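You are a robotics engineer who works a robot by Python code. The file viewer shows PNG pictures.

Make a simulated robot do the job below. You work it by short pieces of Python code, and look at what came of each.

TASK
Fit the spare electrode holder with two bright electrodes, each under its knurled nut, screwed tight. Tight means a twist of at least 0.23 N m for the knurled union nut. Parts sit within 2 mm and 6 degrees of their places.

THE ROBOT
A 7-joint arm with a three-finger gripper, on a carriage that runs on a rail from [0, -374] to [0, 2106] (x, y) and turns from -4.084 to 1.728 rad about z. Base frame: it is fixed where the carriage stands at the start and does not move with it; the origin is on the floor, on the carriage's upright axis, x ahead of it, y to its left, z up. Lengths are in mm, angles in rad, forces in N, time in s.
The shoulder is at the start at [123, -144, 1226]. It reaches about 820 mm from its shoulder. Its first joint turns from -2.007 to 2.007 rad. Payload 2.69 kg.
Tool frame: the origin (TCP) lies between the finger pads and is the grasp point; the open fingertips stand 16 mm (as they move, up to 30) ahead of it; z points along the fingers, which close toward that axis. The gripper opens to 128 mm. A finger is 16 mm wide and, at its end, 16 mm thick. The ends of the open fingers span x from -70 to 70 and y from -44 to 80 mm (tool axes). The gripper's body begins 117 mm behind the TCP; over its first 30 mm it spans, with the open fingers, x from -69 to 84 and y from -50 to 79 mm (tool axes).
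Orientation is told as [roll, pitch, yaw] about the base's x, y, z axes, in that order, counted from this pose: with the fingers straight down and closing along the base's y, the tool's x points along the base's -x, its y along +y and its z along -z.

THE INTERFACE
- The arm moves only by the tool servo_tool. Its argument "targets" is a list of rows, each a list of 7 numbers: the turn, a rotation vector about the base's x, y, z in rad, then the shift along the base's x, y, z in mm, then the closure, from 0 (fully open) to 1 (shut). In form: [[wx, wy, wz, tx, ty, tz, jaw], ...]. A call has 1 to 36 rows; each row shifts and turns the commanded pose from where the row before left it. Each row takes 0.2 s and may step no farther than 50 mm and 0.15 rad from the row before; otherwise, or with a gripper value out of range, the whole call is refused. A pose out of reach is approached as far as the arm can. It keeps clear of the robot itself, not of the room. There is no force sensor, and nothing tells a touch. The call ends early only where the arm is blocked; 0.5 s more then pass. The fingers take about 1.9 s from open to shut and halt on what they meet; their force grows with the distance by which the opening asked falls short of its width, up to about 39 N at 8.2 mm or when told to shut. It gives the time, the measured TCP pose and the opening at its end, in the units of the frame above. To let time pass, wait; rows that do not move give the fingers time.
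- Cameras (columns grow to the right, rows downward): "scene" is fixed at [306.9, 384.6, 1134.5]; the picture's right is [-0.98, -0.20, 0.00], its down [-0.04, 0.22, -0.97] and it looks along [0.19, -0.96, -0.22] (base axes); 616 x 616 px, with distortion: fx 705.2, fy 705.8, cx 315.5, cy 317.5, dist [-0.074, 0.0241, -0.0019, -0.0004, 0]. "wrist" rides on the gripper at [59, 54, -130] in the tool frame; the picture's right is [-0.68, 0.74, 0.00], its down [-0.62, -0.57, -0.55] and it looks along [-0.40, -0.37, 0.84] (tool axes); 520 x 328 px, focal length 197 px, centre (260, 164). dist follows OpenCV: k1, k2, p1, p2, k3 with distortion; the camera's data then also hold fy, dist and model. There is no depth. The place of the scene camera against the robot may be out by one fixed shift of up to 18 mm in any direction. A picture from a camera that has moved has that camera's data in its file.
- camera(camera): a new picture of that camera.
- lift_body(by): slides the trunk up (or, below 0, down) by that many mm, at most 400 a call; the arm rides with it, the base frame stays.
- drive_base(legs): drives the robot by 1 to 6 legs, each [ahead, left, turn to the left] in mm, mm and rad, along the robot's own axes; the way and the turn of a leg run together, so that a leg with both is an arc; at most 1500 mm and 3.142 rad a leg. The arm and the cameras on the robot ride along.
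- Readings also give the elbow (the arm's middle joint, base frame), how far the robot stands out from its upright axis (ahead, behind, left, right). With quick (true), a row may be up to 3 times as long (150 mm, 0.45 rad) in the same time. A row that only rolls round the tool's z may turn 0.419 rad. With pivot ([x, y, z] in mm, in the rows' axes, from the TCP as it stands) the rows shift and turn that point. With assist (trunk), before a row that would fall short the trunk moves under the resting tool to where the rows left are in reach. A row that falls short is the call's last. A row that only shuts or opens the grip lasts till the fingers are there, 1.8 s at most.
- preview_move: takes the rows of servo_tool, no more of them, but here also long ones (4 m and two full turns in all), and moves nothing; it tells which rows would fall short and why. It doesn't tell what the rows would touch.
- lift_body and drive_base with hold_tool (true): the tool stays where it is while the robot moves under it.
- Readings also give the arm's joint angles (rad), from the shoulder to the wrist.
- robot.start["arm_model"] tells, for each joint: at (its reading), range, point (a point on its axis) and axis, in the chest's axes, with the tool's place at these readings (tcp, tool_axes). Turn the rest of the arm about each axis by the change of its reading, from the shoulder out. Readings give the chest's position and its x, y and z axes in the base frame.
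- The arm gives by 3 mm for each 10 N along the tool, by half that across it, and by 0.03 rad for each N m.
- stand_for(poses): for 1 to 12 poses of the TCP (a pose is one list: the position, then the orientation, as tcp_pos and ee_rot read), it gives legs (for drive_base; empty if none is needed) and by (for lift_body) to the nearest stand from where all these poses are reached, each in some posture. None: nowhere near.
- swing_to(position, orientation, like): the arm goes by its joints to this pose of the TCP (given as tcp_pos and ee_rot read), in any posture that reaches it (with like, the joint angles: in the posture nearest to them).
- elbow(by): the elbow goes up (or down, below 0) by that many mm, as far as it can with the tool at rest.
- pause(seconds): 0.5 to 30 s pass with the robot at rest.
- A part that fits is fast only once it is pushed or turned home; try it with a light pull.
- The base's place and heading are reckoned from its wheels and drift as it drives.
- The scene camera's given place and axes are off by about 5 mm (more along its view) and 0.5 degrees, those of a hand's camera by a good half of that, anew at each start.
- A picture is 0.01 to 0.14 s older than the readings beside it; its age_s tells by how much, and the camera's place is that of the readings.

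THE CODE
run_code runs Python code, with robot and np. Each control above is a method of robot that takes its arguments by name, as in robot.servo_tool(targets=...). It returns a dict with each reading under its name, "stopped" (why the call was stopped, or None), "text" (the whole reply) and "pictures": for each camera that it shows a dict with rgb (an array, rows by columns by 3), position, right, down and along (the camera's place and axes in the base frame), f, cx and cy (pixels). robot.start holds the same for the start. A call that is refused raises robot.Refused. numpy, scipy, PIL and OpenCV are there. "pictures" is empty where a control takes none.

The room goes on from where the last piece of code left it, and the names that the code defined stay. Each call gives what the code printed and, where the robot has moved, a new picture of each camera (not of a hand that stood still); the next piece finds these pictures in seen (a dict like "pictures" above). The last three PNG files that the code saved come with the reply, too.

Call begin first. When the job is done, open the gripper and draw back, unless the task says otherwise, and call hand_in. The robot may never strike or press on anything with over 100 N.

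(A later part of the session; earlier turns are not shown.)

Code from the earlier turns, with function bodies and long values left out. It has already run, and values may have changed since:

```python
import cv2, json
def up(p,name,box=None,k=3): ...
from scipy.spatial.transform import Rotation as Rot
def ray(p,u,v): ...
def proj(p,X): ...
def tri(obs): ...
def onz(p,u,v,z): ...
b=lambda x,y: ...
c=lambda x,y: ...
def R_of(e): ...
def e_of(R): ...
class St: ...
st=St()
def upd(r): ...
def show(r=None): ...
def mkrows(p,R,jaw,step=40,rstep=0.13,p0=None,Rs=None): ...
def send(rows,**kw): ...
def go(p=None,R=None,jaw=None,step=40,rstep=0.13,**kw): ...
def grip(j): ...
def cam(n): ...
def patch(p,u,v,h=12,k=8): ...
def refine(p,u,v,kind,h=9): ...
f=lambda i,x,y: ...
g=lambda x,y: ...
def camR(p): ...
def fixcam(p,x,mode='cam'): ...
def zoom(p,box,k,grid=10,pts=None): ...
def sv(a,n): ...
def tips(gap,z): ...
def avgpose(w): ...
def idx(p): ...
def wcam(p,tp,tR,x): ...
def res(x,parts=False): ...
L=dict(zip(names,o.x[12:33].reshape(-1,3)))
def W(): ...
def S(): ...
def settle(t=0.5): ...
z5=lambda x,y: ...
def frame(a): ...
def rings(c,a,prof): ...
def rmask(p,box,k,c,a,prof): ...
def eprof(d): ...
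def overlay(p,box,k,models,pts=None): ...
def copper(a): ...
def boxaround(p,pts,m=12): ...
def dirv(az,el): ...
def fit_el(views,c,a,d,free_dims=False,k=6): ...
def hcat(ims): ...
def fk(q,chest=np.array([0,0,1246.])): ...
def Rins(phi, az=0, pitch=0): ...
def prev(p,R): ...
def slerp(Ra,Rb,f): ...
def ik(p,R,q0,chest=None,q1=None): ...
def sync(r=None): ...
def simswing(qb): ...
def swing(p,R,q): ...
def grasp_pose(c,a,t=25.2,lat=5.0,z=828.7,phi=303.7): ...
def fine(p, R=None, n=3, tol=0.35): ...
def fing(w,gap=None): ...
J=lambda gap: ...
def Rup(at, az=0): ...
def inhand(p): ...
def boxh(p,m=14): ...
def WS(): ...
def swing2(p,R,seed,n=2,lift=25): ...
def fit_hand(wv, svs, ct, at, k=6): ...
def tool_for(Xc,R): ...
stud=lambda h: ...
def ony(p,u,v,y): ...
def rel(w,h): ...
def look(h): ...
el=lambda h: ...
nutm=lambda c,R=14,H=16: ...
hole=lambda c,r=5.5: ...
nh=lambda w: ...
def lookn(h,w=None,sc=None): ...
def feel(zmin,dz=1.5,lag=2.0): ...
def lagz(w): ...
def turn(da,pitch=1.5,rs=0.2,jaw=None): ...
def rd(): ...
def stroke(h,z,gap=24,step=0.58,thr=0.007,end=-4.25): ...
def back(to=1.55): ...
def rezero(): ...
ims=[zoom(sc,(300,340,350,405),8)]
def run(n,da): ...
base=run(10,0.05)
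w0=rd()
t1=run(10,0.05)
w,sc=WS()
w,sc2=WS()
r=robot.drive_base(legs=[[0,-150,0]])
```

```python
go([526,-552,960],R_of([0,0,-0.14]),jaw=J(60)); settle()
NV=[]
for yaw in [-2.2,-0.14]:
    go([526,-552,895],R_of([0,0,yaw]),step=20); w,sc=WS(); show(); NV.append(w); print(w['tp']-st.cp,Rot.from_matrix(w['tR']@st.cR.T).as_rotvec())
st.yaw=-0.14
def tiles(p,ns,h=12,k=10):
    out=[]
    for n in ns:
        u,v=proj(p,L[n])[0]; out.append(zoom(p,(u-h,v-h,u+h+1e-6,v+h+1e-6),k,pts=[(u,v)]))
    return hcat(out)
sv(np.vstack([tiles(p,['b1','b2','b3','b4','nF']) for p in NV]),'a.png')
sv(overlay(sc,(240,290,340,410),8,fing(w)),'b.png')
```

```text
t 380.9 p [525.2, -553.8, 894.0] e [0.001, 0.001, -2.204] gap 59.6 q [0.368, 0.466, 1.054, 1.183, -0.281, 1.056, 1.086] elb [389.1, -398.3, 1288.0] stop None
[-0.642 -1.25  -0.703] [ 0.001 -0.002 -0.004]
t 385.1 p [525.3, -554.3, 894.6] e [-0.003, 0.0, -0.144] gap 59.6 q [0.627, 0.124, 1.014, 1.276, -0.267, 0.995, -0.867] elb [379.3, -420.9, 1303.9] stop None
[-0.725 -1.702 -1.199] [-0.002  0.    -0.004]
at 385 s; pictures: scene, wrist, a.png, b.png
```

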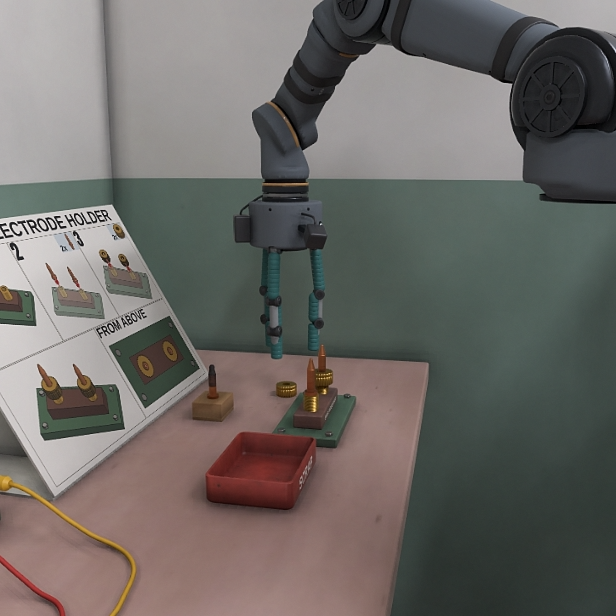

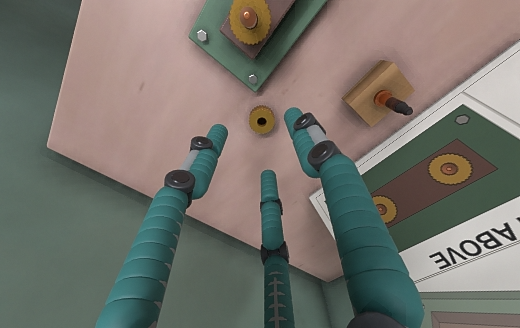

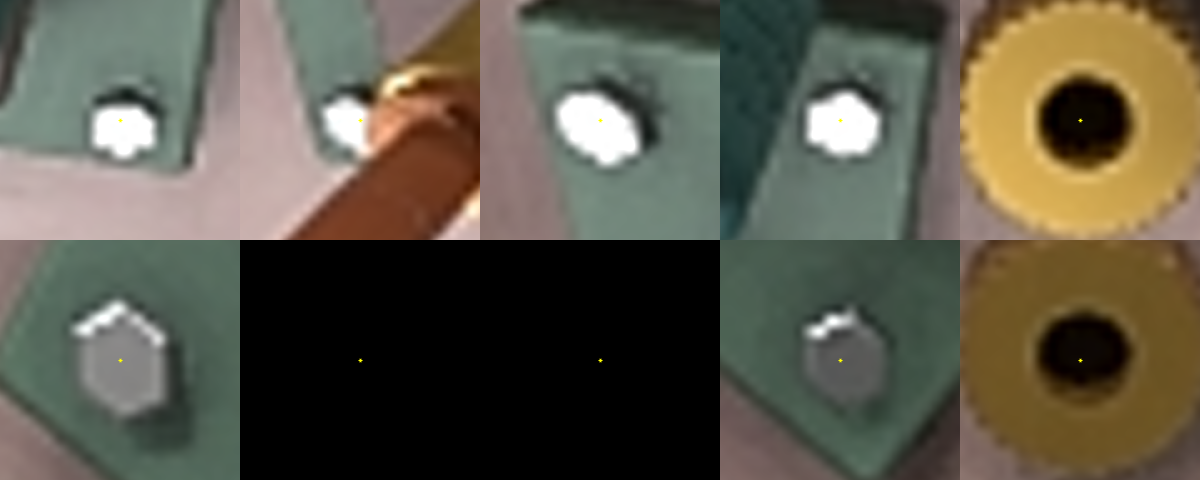

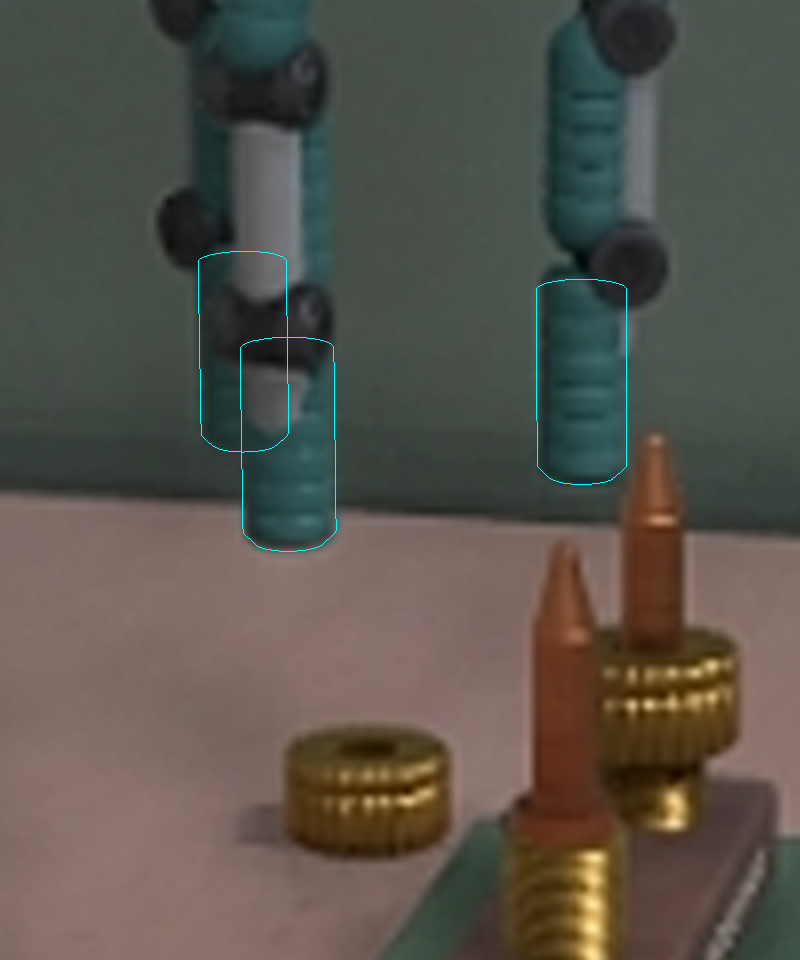

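```python
st.cp=st.cp+np.array([-0.7,-1.4,-0.9]); nx,ny=L['nF'][:2]
go([nx,ny,862],jaw=J(43),step=12); settle(0.8)
go([nx,ny,842],step=8); w,sc=WS(); e=w['tp']-st.cp; print(e)
go([nx-0.4*e[0],ny-0.4*e[1],831.5],step=4); w,sc=WS(); print(w['tp'])
a1=zoom(w,(220,105,300,185),7)
send([[0,0,0,0,0,0,J(g_)] for g_ in np.arange(39,23.9,-2.5)]); w,sc=WS(); show(); zgrip=w['tp'][2]; print(w['tp'])
go(st.cp+[0,0,25],step=6); w,sc=WS(); show()
sv(hcat([a1,overlay(w,(220,105,300,185),7,[nh(w)]),overlay(sc,(250,330,330,410),7,[nh(w)])]),'a.png')
```

```text
[ 0.037  0.102 -1.81 ]
[ 525.921 -552.002  830.745]
t 392.4 p [526.2, -552.2, 830.3] e [-0.003, 0.0, -0.144] gap 27.3 q [0.618, 0.133, 1.166, 1.239, -0.227, 0.857, -0.826] elb [389.3, -426.8, 1261.4] stop None
[ 525.966 -552.007  830.745]
t 394.2 p [526.4, -551.2, 856.0] e [-0.003, 0.0, -0.144] gap 27.3 q [0.62, 0.131, 1.101, 1.264, -0.241, 0.906, -0.84] elb [390.3, -423.2, 1279.4] stop None
at 394 s; pictures: scene, wrist, a.png
```

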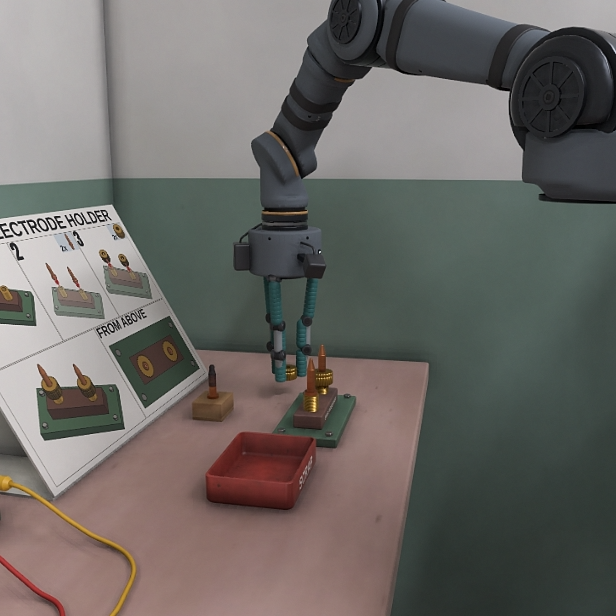

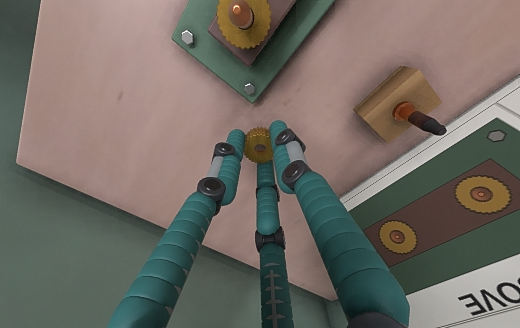

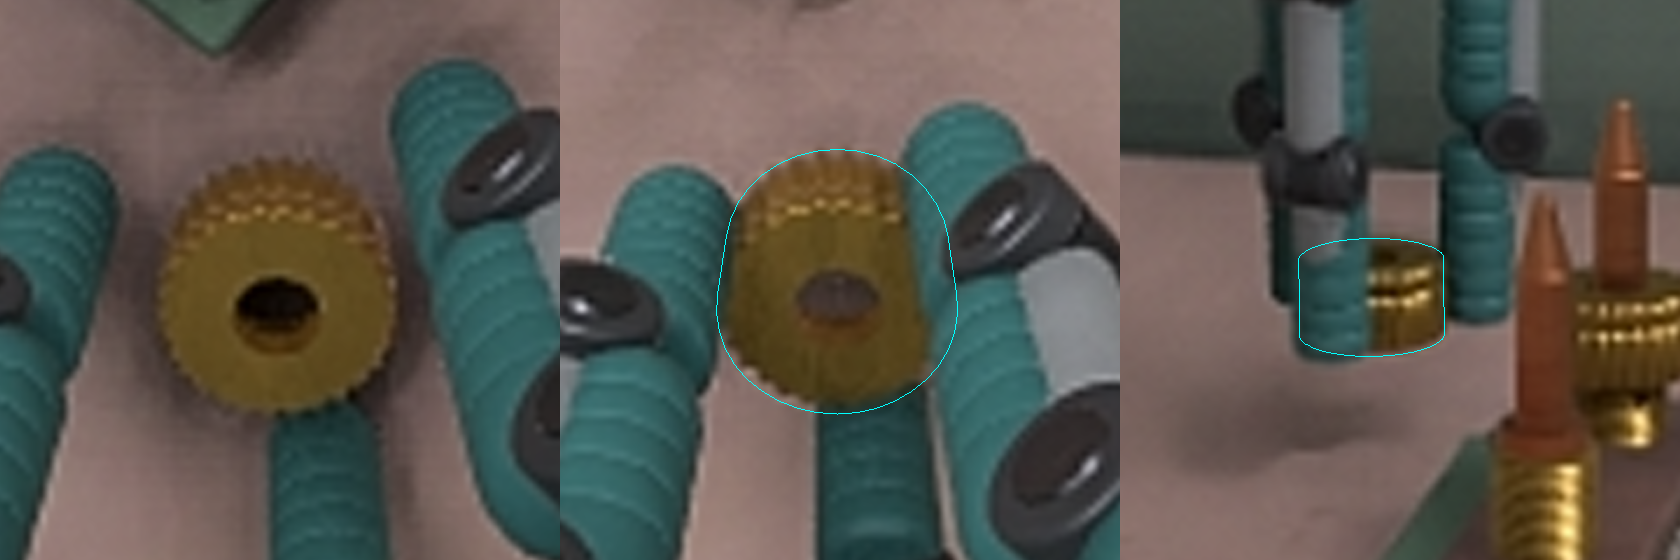

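```python
go([526,-552,965]); hx,hy=L['hN'][:2]
go([hx,hy,965],R_of([0,0,1.3]),step=30); settle(); show(); st.yaw=1.3
r=go(); print([l for l in r['text'].split('\n') if 'allow' in l])
errs=[]
for z in (945,937,931):
    go([hx,hy,z],step=8); w,sc=WS(); errs.append(w['tp']-st.cp); print(errs[-1],Rot.from_matrix(w['tR']@st.cR.T).as_rotvec())
lookn('hN',w,sc);
```

```text
t 398.7 p [462.5, -418.7, 963.5] e [0.001, 0.0, 1.294] gap 27.3 q [0.689, -0.138, 0.49, 2.046, -0.182, 0.702, -2.025] elb [323.4, -334.2, 1417.5] stop None
["joints allow a turn about the tool's z of: [5.411, -1.047]"]
[0.501 0.116 0.326] [ 0.    -0.001 -0.002]
[ 0.18   0.058 -0.604] [-0.    -0.    -0.003]
[ 0.25   0.282 -1.119] [ 0.    -0.001 -0.001]
cmd [ 461.942 -419.349  931.   ] meas [ 462.192 -419.067  929.881] rot err [ 0.    -0.001 -0.001] gap 27.3
at 403 s; pictures: scene, wrist, a.png, b.png
```

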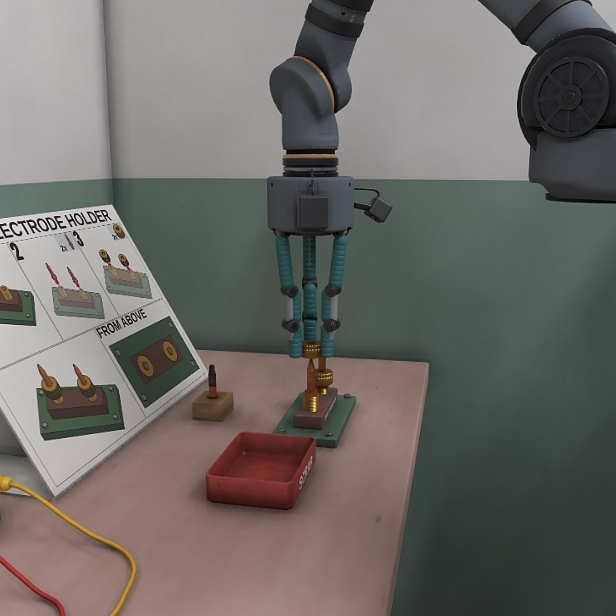

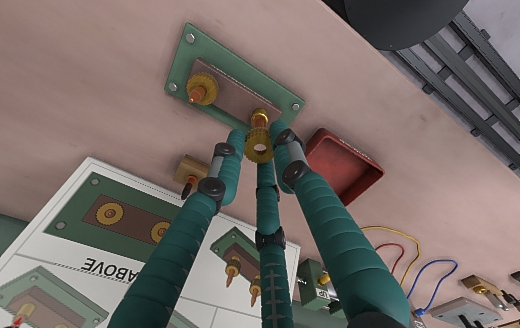

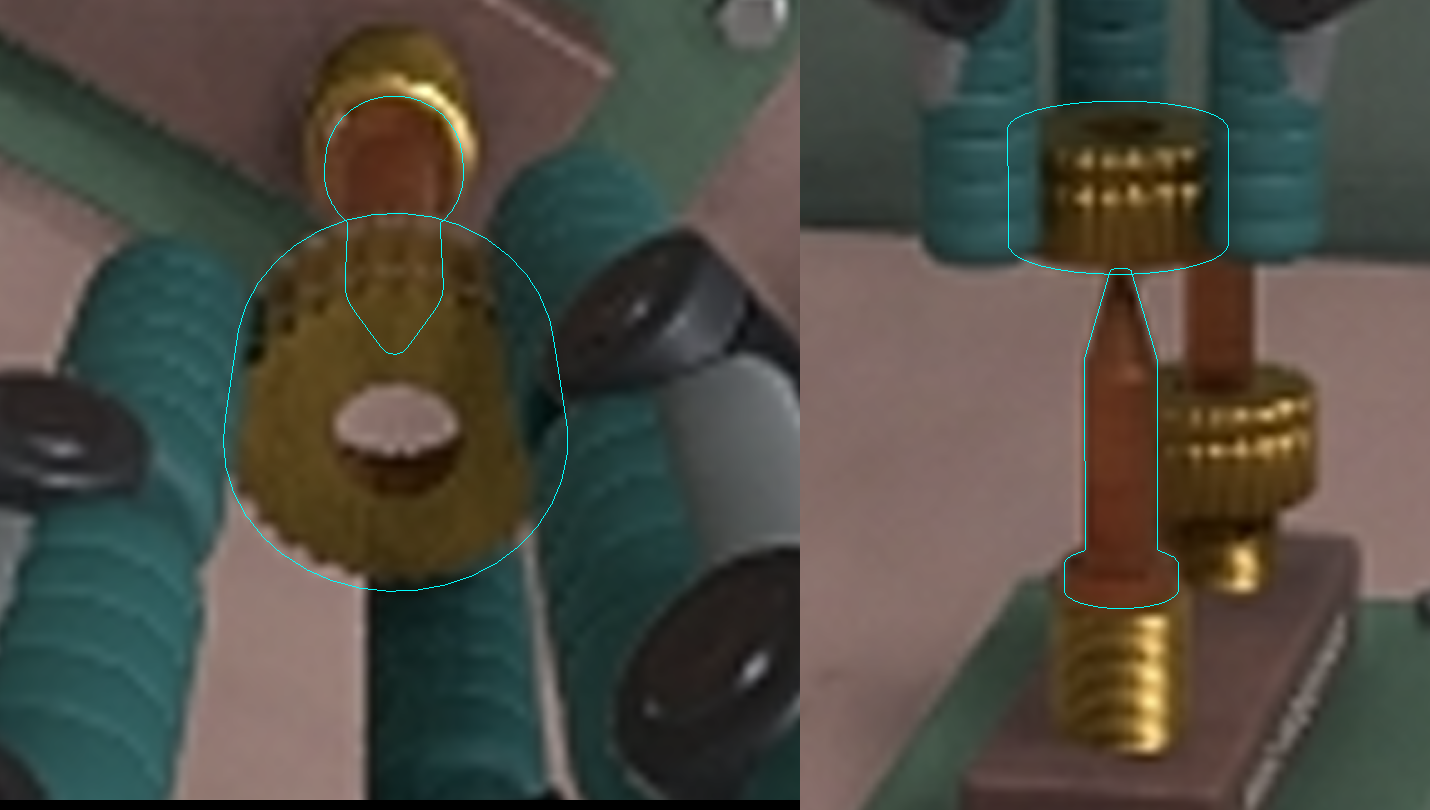

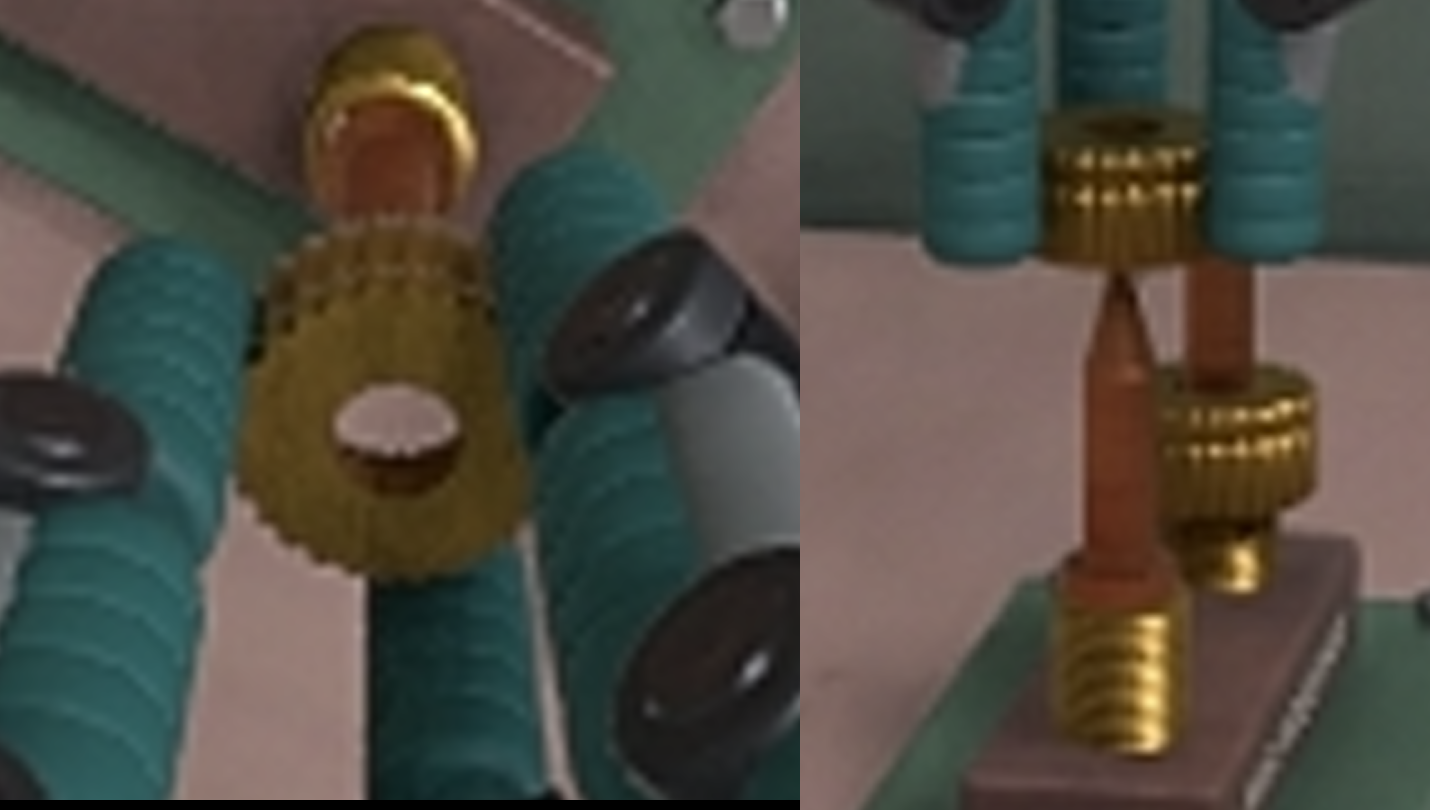

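```python
turn(0.7,pitch=0); go(st.cp+[0.1,-0.2,0]); settle(); show()
ok=True
for z in (908,896,887):
    go([st.cp[0],st.cp[1],z],step=3); settle(); w=W(); print(st.cp,w['tp'])
    if w['tp'][2]-z>2: ok=False; break
if ok: feel(872,lag=1.8)
w,sc=lookn('hN')
```

```text
t 404.8 p [463.0, -418.2, 929.5] e [0.005, 0.002, 1.998] gap 27.3 q [0.777, -0.271, 0.592, 2.053, -0.154, 0.579, -2.642] elb [341.1, -346.1, 1395.5] stop None
[ 462.042 -419.549  908.   ] [ 462.58  -419.658  905.878]
[ 462.042 -419.549  896.   ] [ 462.699 -418.824  895.454]
[ 462.042 -419.549  887.   ] [ 462.682 -420.32   885.712]
885.5 [ 463.984 -419.62   885.043] 27.3
884.0 [ 463.455 -420.249  882.879] 27.3
882.5 [ 462.718 -419.509  881.516] 27.3
881.0 [ 462.19  -418.934  880.283] 27.3
879.5 [ 462.122 -418.945  880.283] 27.3
878.0 [ 462.178 -418.953  880.229] 27.3
cmd [ 462.042 -419.549  878.   ] meas [ 461.69  -418.816  880.345] rot err [-0.002  0.001 -0.004] gap 27.3
at 417 s; pictures: scene, wrist, a.png, b.png
```

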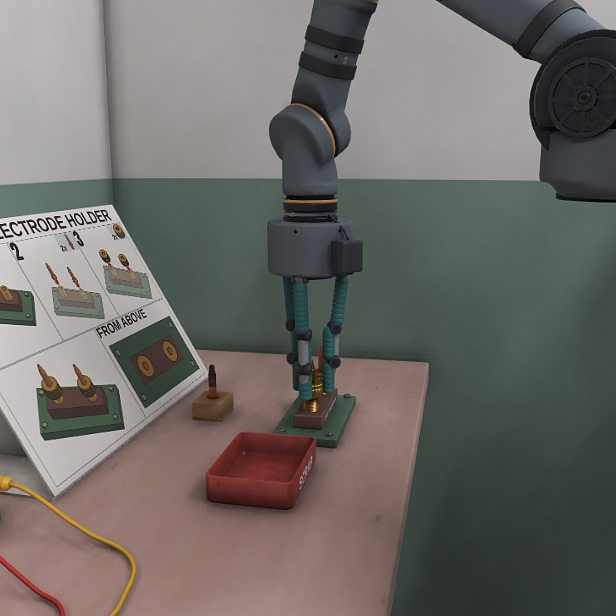

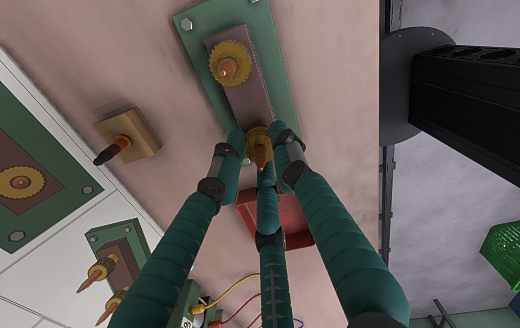

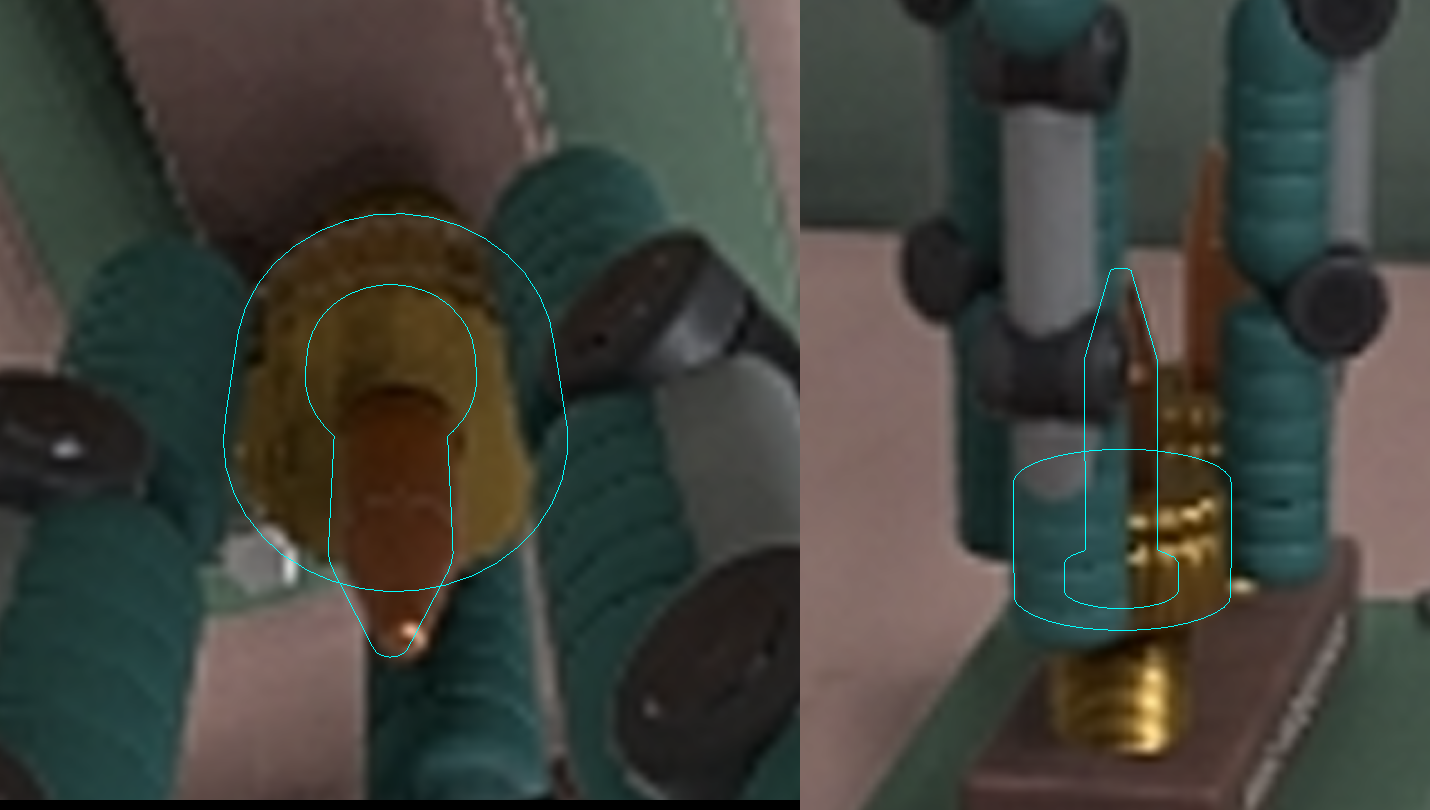

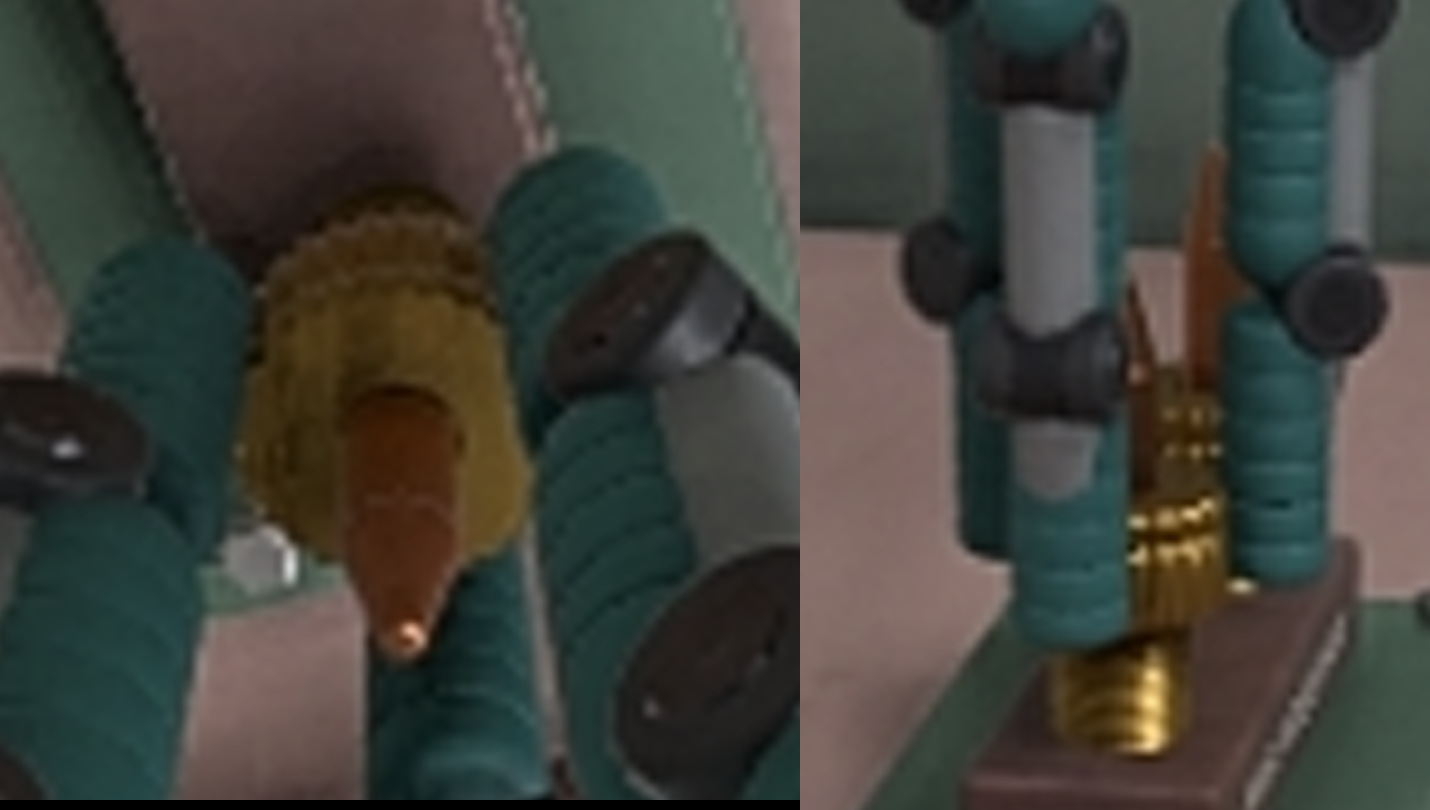

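```python
go(st.cp+[-0.3,0,1.0]); rd()
for i in range(10):
    r=turn(-0.58); w=rd()
    if r['stopped'] or lagz(w)>0.012 or st.last['joint angles'][6]>2.5: break
z0=w['tp'][2]; go(st.cp+[0,0,5.5],step=2); w=rd(); held=w['tp'][2]-z0<1.0; print('held',held)
if held:
    go(st.cp+[0,0,-2.5]); sc=back(2.0); sv(zoom(sc,(285,345,355,425),9),'a.png')
```

```text
yaw 2.00 lag -0.0040 cz 879.0 [ 461.691 -418.783  880.383] gap 27.3 q 0.778 -2.599 None
yaw 1.42 lag -0.0013 cz 878.9 [ 462.799 -419.257  879.596] gap 27.3 q 0.709 -2.056 None
yaw 0.84 lag -0.0039 cz 878.7 [ 463.478 -419.818  879.381] gap 27.3 q 0.632 -1.52 None
yaw 0.26 lag -0.0048 cz 878.6 [ 462.883 -420.601  879.096] gap 27.3 q 0.546 -0.96 None
yaw -0.32 lag -0.0060 cz 878.4 [ 462.604 -420.803  879.194] gap 27.3 q 0.464 -0.429 None
yaw -0.90 lag -0.0065 cz 878.3 [ 461.89  -420.696  878.893] gap 27.3 q 0.377 0.113 None
yaw -1.48 lag -0.0051 cz 878.2 [ 460.537 -419.914  878.464] gap 27.3 q 0.291 0.648 None
yaw -2.06 lag -0.0039 cz 878.0 [ 461.682 -419.718  878.33 ] gap 27.3 q 0.204 1.194 None
yaw -2.64 lag -0.0057 cz 877.9 [ 461.71  -419.062  878.716] gap 27.3 q 0.122 1.733 None
yaw -3.22 lag -0.0087 cz 877.8 [ 461.6   -419.33   878.691] gap 27.3 q 0.042 2.288 None
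yaw -3.80 lag -0.0031 cz 877.6 [ 461.706 -418.419  879.002] gap 27.3 q -0.03 2.834 None
yaw -3.80 lag -0.0006 cz 883.1 [ 461.943 -418.103  879.079] gap 27.3 q -0.028 2.824 None
held True
at 440 s; pictures: scene, wrist, a.png
```

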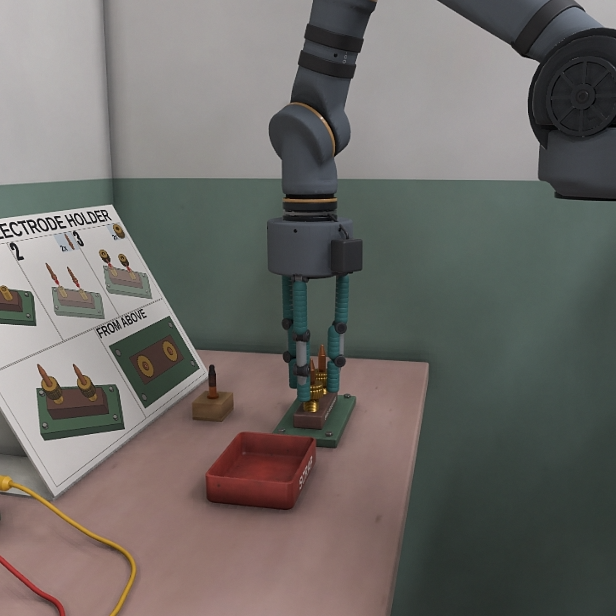

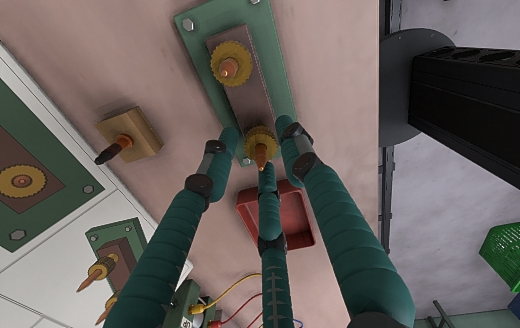

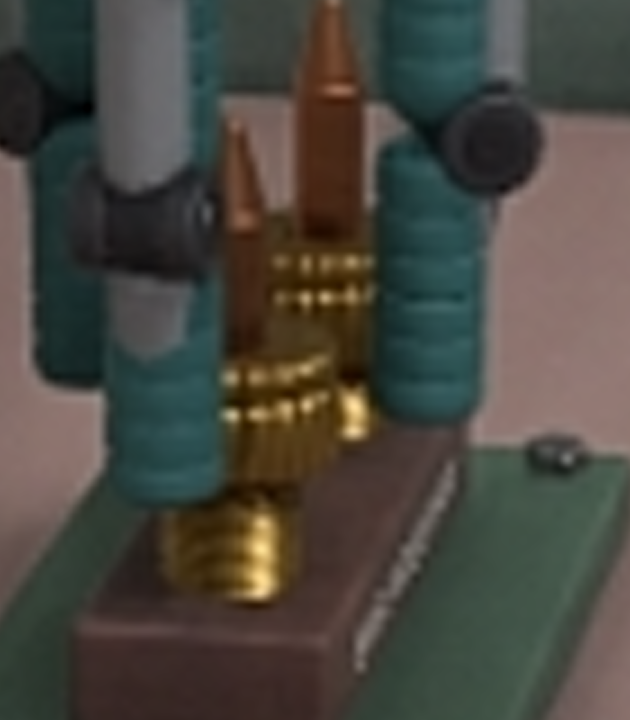

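```python
ims=[zoom(sc,(290,355,340,420),8)]
z=877.5; off=np.array([0.,0.])
for k in range(3):
    rezero()
    hit=stroke('hN',z,end=-3.8); z-=1.4
    if hit: break
    sc=back(2.0); ims.append(zoom(sc,(290,355,340,420),8))
print(hit); sv(hcat(ims),'a.png')
```

```text
rezero [0.614 0.984 0.112]
yaw 2.00 lag 0.0001 cz 877.5 [ 461.221 -419.819  876.934] gap 27.8 q 0.773 -2.588 None
yaw 1.42 lag -0.0030 cz 877.4 [ 461.274 -419.763  877.23 ] gap 27.8 q 0.707 -2.056 None
yaw 0.84 lag -0.0074 cz 877.2 [ 461.304 -418.933  876.674] gap 27.8 q 0.627 -1.506 None
yaw 0.26 lag -0.0089 cz 877.1 [ 461.748 -419.41   877.28 ] gap 27.8 q 0.546 -0.967 None
yaw -0.32 lag -0.0036 cz 876.9 [ 462.505 -419.233  877.02 ] gap 27.8 q 0.464 -0.435 None
yaw -0.90 lag -0.0060 cz 876.8 [ 462.815 -419.274  877.212] gap 27.8 q 0.38 0.103 None
yaw -1.48 lag -0.0049 cz 876.7 [ 462.838 -418.772  876.482] gap 27.8 q 0.297 0.634 None
yaw -2.06 lag 0.0003 cz 876.5 [ 462.749 -419.736  876.436] gap 27.8 q 0.216 1.171 None
yaw -2.64 lag -0.0012 cz 876.4 [ 462.539 -419.534  876.075] gap 27.8 q 0.133 1.721 None
yaw -3.22 lag -0.0013 cz 876.3 [ 462.028 -419.785  876.091] gap 27.8 q 0.052 2.274 None
yaw -3.80 lag -0.0022 cz 876.1 [ 461.78  -419.719  876.356] gap 27.8 q -0.021 2.827 None
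rezero [ 0.686 -0.18   1.515]
yaw 2.00 lag 0.0021 cz 876.1 [ 461.984 -420.267  875.764] gap 27.6 q 0.75 -2.611 None
yaw 1.42 lag -0.0037 cz 876.0 [ 461.475 -419.903  875.007] gap 27.6 q 0.675 -2.053 None
yaw 0.84 lag -0.0021 cz 875.8 [ 461.301 -420.216  874.956] gap 27.6 q 0.599 -1.52 None
yaw 0.26 lag -0.0013 cz 875.7 [ 461.67  -420.208  876.34 ] gap 27.6 q 0.517 -0.977 None
yaw -0.32 lag -0.0039 cz 875.5 [ 460.891 -419.979  874.957] gap 27.6 q 0.433 -0.44 None
yaw -0.90 lag -0.0039 cz 875.4 [ 461.243 -419.658  875.916] gap 27.6 q 0.351 0.093 None
yaw -1.48 lag -0.0083 cz 875.3 [ 461.545 -418.771  875.588] gap 27.6 q 0.265 0.63 None
yaw -2.06 lag -0.0055 cz 875.1 [ 461.774 -418.962  875.826] gap 27.6 q 0.185 1.164 None
yaw -2.64 lag -0.0046 cz 875.0 [ 462.298 -418.6    874.894] gap 27.6 q 0.105 1.71 None
yaw -3.22 lag -0.0046 cz 874.9 [ 463.165 -418.9    874.868] gap 27.6 q 0.073 2.281 None
yaw -3.80 lag -0.0111 cz 874.7 [ 462.561 -419.845  874.725] gap 27.6 q -0.002 2.833 None
rezero [-1.164 -0.094  1.307]
yaw 2.00 lag 0.0007 cz 874.7 [ 462.278 -419.519  874.967] gap 27.6 q 0.766 -2.616 None
yaw 1.42 lag -0.0011 cz 874.6 [ 462.539 -419.853  874.521] gap 27.6 q 0.691 -2.051 None
yaw 0.84 lag -0.0002 cz 874.4 [ 462.586 -419.513  874.314] gap 27.6 q 0.614 -1.508 None
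yaw 0.26 lag -0.0010 cz 874.3 [ 462.725 -420.277  874.508] gap 27.6 q 0.536 -0.976 None
yaw -0.32 lag -0.0022 cz 874.1 [ 462.334 -419.533  873.951] gap 27.6 q 0.456 -0.445 None
yaw -0.90 lag -0.0027 cz 874.0 [ 462.534 -419.654  874.463] gap 27.6 q 0.372 0.089 None
yaw -1.48 lag -0.0059 cz 873.9 [ 460.95  -420.099  873.467] gap 27.6 q 0.286 0.635 None
yaw -2.06 lag -0.0009 cz 873.7 [ 462.153 -419.625  873.824] gap 27.6 q 0.201 1.178 None
yaw -2.64 lag -0.0046 cz 873.6 [ 461.402 -419.76   873.47 ] gap 27.6 q 0.117 1.737 None
yaw -3.22 lag -0.0056 cz 873.5 [ 461.899 -419.943  873.267] gap 27.6 q 0.04 2.276 None
yaw -3.80 lag -0.0006 cz 873.3 [ 462.663 -419.535  872.959] gap 27.6 q -0.03 2.826 None
False
at 519 s; pictures: scene, wrist, a.png
```

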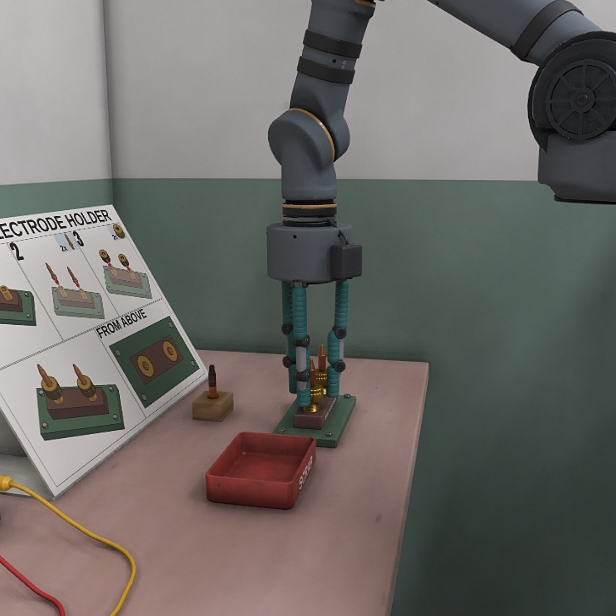

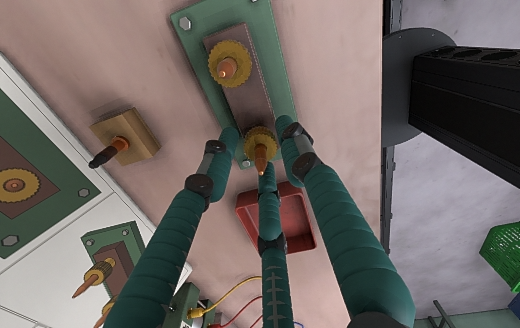

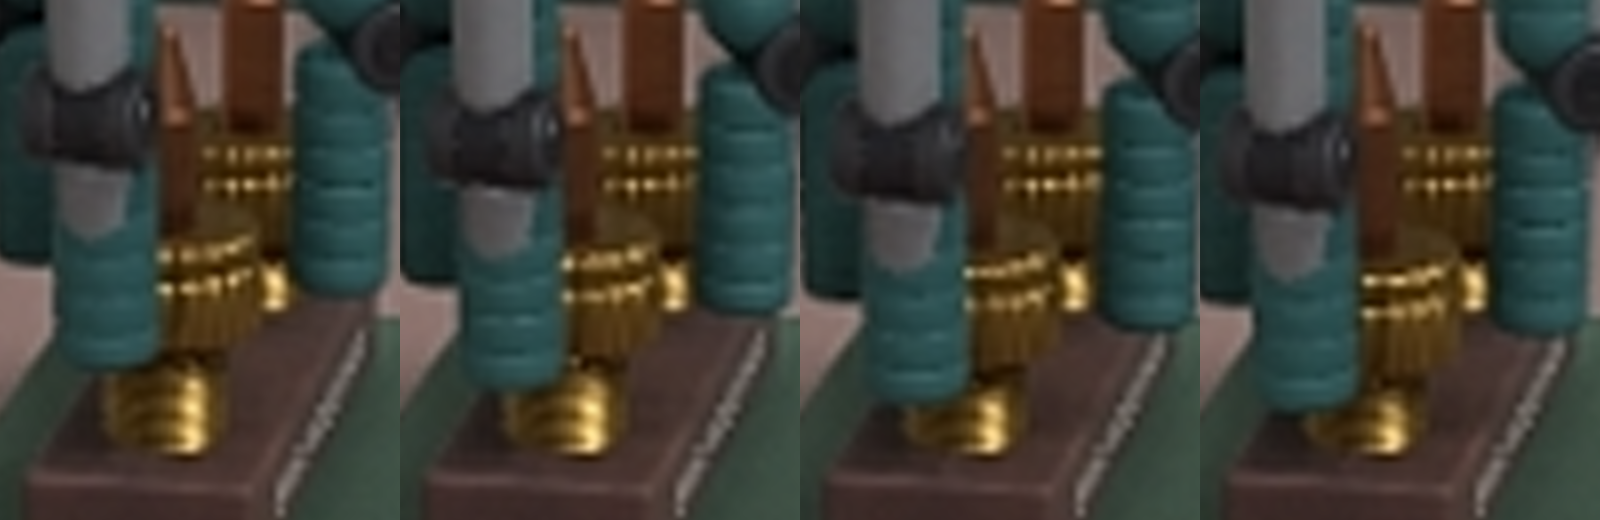

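```python
rezero(); go([L['hN'][0],L['hN'][1],873.8]); grip(J(31)); grip(J(22)); w=rd(); seq=[w]
for i in range(36):
    r=turn(-0.15); w=rd(); seq.append(w)
    if r['stopped'] or lagz(w)>0.007: break
sv(hcat([zoom(o,(238,120,284,180),8) for o in seq[-4:]]),'a.png')
```

```text
rezero [ 0.377 -0.182  1.505]
yaw 2.00 lag -0.0009 cz 873.8 [ 461.854 -420.984  873.366] gap 27.5 q 0.775 -2.595 None
yaw 1.85 lag -0.0027 cz 873.8 [ 462.176 -420.686  873.86 ] gap 27.5 q 0.756 -2.45 None
yaw 1.70 lag 0.0020 cz 873.7 [ 462.027 -420.915  873.664] gap 27.5 q 0.738 -2.314 None
yaw 1.55 lag 0.0003 cz 873.7 [ 461.515 -420.544  873.077] gap 27.5 q 0.719 -2.173 None
yaw 1.40 lag -0.0008 cz 873.7 [ 461.568 -420.17   873.332] gap 27.5 q 0.702 -2.032 None
yaw 1.25 lag 0.0030 cz 873.6 [ 461.529 -420.431  873.004] gap 27.5 q 0.682 -1.895 None
yaw 1.10 lag 0.0022 cz 873.6 [ 462.038 -420.618  873.727] gap 27.5 q 0.663 -1.756 None
yaw 0.95 lag 0.0019 cz 873.5 [ 461.031 -420.842  873.207] gap 27.5 q 0.644 -1.616 None
yaw 0.80 lag 0.0029 cz 873.5 [ 461.728 -419.771  873.255] gap 27.5 q 0.623 -1.478 None
yaw 0.65 lag 0.0038 cz 873.5 [ 461.816 -419.347  873.061] gap 27.5 q 0.606 -1.342 None
yaw 0.50 lag 0.0022 cz 873.4 [ 461.856 -419.469  873.423] gap 27.5 q 0.583 -1.203 None
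yaw 0.35 lag 0.0026 cz 873.4 [ 461.398 -419.237  873.069] gap 27.5 q 0.564 -1.063 None
yaw 0.20 lag 0.0017 cz 873.4 [ 461.003 -418.889  873.308] gap 27.5 q 0.541 -0.925 None
yaw 0.05 lag 0.0054 cz 873.3 [ 461.545 -419.187  872.755] gap 27.5 q 0.52 -0.787 None
yaw -0.10 lag -0.0017 cz 873.3 [ 462.008 -419.059  873.134] gap 27.5 q 0.499 -0.644 None
yaw -0.25 lag 0.0001 cz 873.3 [ 460.961 -418.612  872.757] gap 27.5 q 0.478 -0.51 None
yaw -0.40 lag 0.0011 cz 873.2 [ 461.325 -418.966  873.859] gap 27.5 q 0.457 -0.374 None
yaw -0.55 lag 0.0038 cz 873.2 [ 461.227 -419.768  873.153] gap 27.5 q 0.435 -0.236 None
yaw -0.70 lag 0.0006 cz 873.2 [ 461.434 -419.616  873.319] gap 27.5 q 0.414 -0.094 None
yaw -0.85 lag 0.0042 cz 873.1 [ 461.24  -419.637  873.19 ] gap 27.5 q 0.391 0.042 None
yaw -1.00 lag 0.0052 cz 873.1 [ 461.287 -419.196  873.123] gap 27.5 q 0.37 0.18 None
yaw -1.15 lag 0.0058 cz 873.0 [ 461.651 -419.118  873.401] gap 27.5 q 0.349 0.319 None
yaw -1.30 lag 0.0084 cz 873.0 [ 461.642 -419.262  873.315] gap 27.5 q 0.325 0.466 None
at 548 s; pictures: scene, wrist, a.png
```

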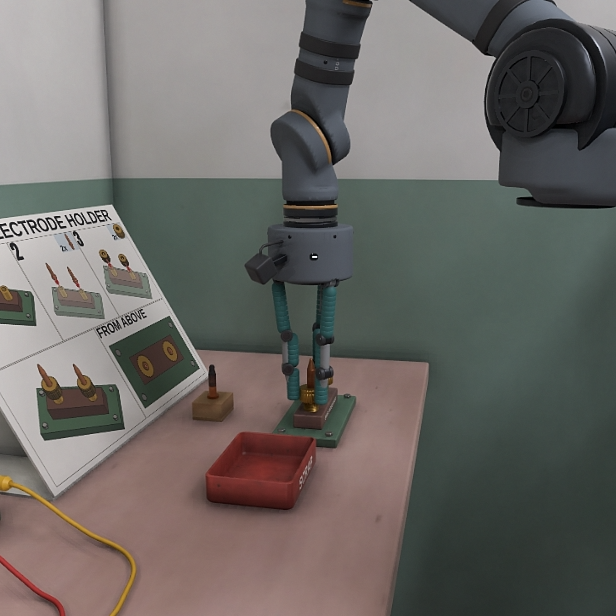

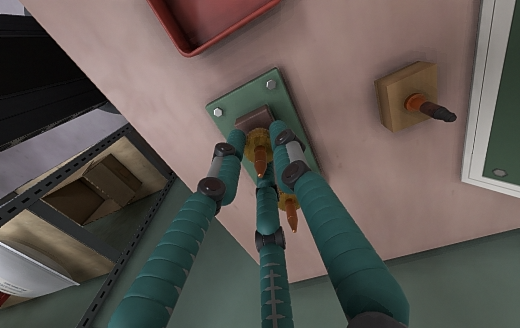

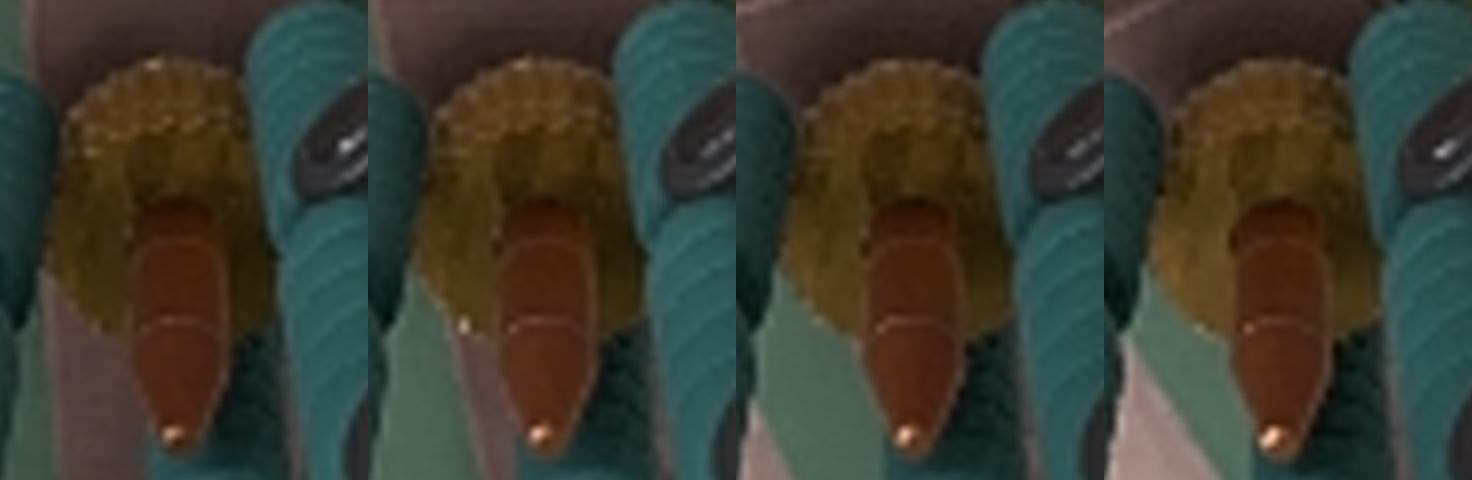

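```python
def strip(w,zt,r0,r1,a0=-30,a1=115,dz=None):
    A=np.radians(np.linspace(a0,a1,580)); rows=[]
    for t in np.linspace(0,1,36):
        r=r0+(r1-r0)*t; z=zt+(0 if dz is None else dz*t)
        P=np.stack([r*np.cos(A),r*np.sin(A),np.full_like(A,z)],1)
        uv=proj(w,w['tp']+P@w['tR'].T).astype(np.float32)
        rows.append(cv2.remap(w['rgb'],uv[None,:,0],uv[None,:,1],cv2.INTER_CUBIC)[0])
    a=np.array(rows).astype(float); g_=a[...,0]; g_=g_/ (cv2.GaussianBlur(g_,(0,0),14)+5)
    return np.clip(128+(g_-1)*600,0,255).astype(np.uint8)
A=np.vstack([np.pad(np.hstack([strip(w,16,14,14,dz=16),strip(w,15,11,16,a0=150,a1=295)]),((0,3),(0,0))) for w in seq])
sv(A,'a.png')
```

```text
at 548 s; pictures: a.png
```

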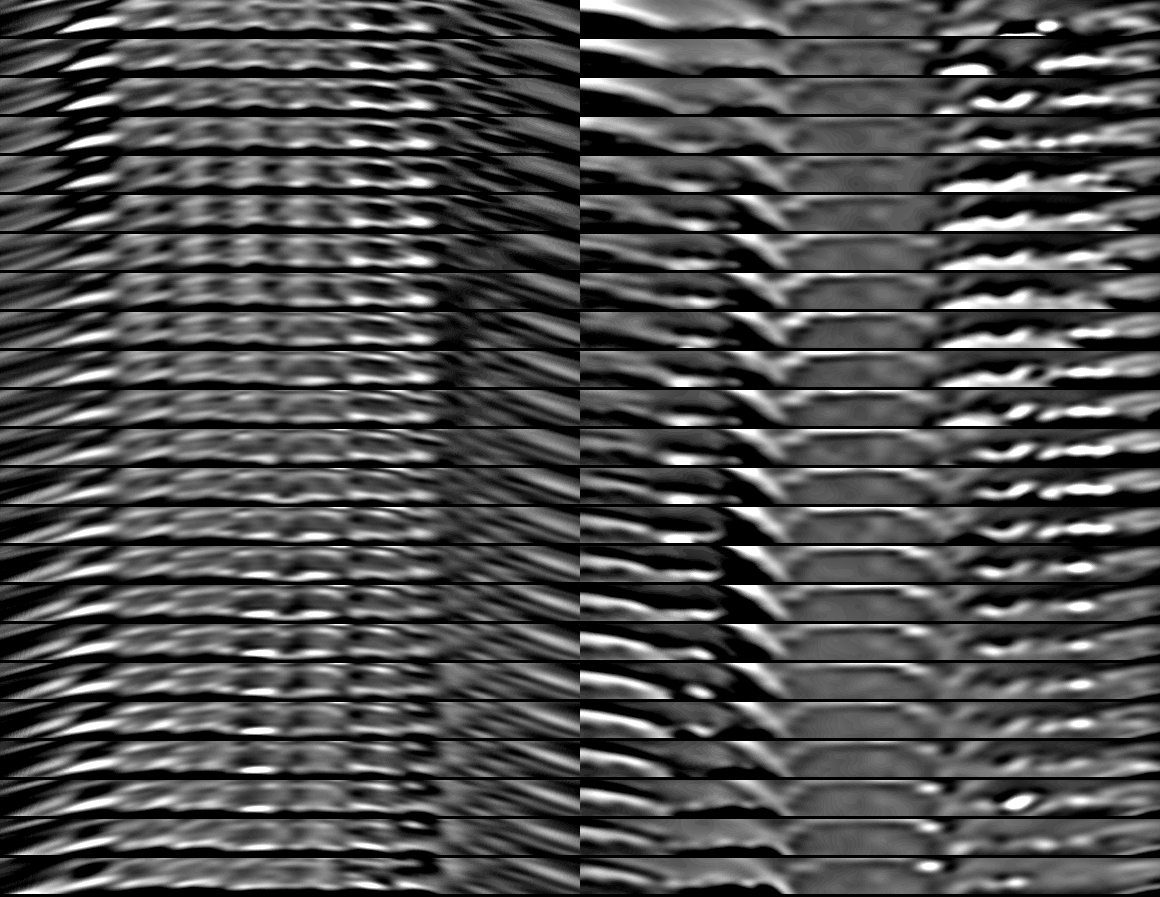

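```python
grip(1.0); w=rd(); seq=[w]
for i in range(30):
    r=turn(-0.04 if lagz(w)<0.009 else -0.015); w=rd(); seq.append(w)
    if r['stopped'] or lagz(w)>0.015: break
A=np.vstack([np.pad(np.hstack([strip(w,16,14,14,dz=16),strip(w,15,11,16,a0=150,a1=295)]),((0,3),(0,0))) for w in seq])
sv(A,'a.png')
```

```text
yaw -1.30 lag 0.0053 cz 873.0 [ 461.75  -419.001  873.558] gap 27.5 q 0.325 0.468 None
yaw -1.34 lag 0.0070 cz 873.0 [ 461.273 -418.885  873.658] gap 27.5 q 0.318 0.506 None
yaw -1.38 lag 0.0072 cz 873.0 [ 462.836 -419.022  872.606] gap 27.5 q 0.312 0.541 None
yaw -1.42 lag 0.0090 cz 873.0 [ 462.981 -418.623  872.567] gap 27.5 q 0.307 0.579 None
yaw -1.43 lag 0.0064 cz 873.0 [ 463.085 -418.797  872.108] gap 27.5 q 0.304 0.595 None
yaw -1.47 lag 0.0060 cz 873.0 [ 462.951 -419.287  872.721] gap 27.5 q 0.298 0.63 None
yaw -1.51 lag 0.0094 cz 873.0 [ 463.24  -418.54   872.804] gap 27.5 q 0.293 0.667 None
yaw -1.53 lag 0.0082 cz 873.0 [ 463.337 -418.883  872.367] gap 27.5 q 0.291 0.681 None
yaw -1.57 lag 0.0113 cz 872.9 [ 463.284 -419.026  872.093] gap 27.5 q 0.286 0.716 None
yaw -1.58 lag 0.0046 cz 872.9 [ 463.116 -419.183  873.349] gap 27.5 q 0.283 0.735 None
yaw -1.62 lag 0.0087 cz 872.9 [ 462.849 -418.875  873.054] gap 27.5 q 0.278 0.768 None
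yaw -1.66 lag 0.0112 cz 872.9 [ 463.367 -418.934  873.187] gap 27.5 q 0.272 0.803 None
yaw -1.68 lag 0.0069 cz 872.9 [ 463.444 -419.01   872.81 ] gap 27.5 q 0.271 0.82 None
yaw -1.72 lag 0.0113 cz 872.9 [ 462.842 -418.281  872.635] gap 27.5 q 0.265 0.855 None
yaw -1.73 lag 0.0097 cz 872.9 [ 462.857 -418.706  873.262] gap 27.5 q 0.262 0.871 None
yaw -1.75 lag 0.0122 cz 872.9 [ 463.192 -418.978  873.241] gap 27.5 q 0.26 0.885 None
yaw -1.76 lag 0.0081 cz 872.9 [ 463.436 -419.058  872.768] gap 27.5 q 0.257 0.901 None
yaw -1.80 lag 0.0114 cz 872.9 [ 462.922 -418.345  872.872] gap 27.5 q 0.251 0.934 None
yaw -1.82 lag 0.0060 cz 872.9 [ 463.337 -419.234  872.921] gap 27.5 q 0.25 0.953 None
yaw -1.86 lag 0.0106 cz 872.9 [ 463.381 -418.744  872.812] gap 27.5 q 0.244 0.986 None
yaw -1.87 lag 0.0079 cz 872.9 [ 463.245 -418.742  873.041] gap 27.5 q 0.243 1.002 None
yaw -1.91 lag 0.0107 cz 872.9 [ 463.3   -418.946  872.578] gap 27.5 q 0.237 1.031 None
yaw -1.93 lag 0.0076 cz 872.9 [ 463.61  -418.473  872.839] gap 27.5 q 0.234 1.054 None
yaw -1.97 lag 0.0132 cz 872.9 [ 463.339 -419.319  872.988] gap 27.5 q 0.229 1.086 None
yaw -1.98 lag 0.0098 cz 872.8 [ 462.985 -419.198  873.336] gap 27.5 q 0.227 1.103 None
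yaw -2.00 lag 0.0112 cz 872.8 [ 463.326 -418.567  873.249] gap 27.5 q 0.225 1.114 None
yaw -2.01 lag 0.0095 cz 872.8 [ 463.485 -418.871  873.105] gap 27.5 q 0.223 1.127 None
yaw -2.03 lag 0.0105 cz 872.8 [ 462.994 -418.934  873.193] gap 27.5 q 0.222 1.14 None
yaw -2.04 lag 0.0187 cz 872.8 [ 463.197 -419.33   873.239] gap 27.5 q 0.22 1.147 None
at 574 s; pictures: scene, wrist, a.png
```

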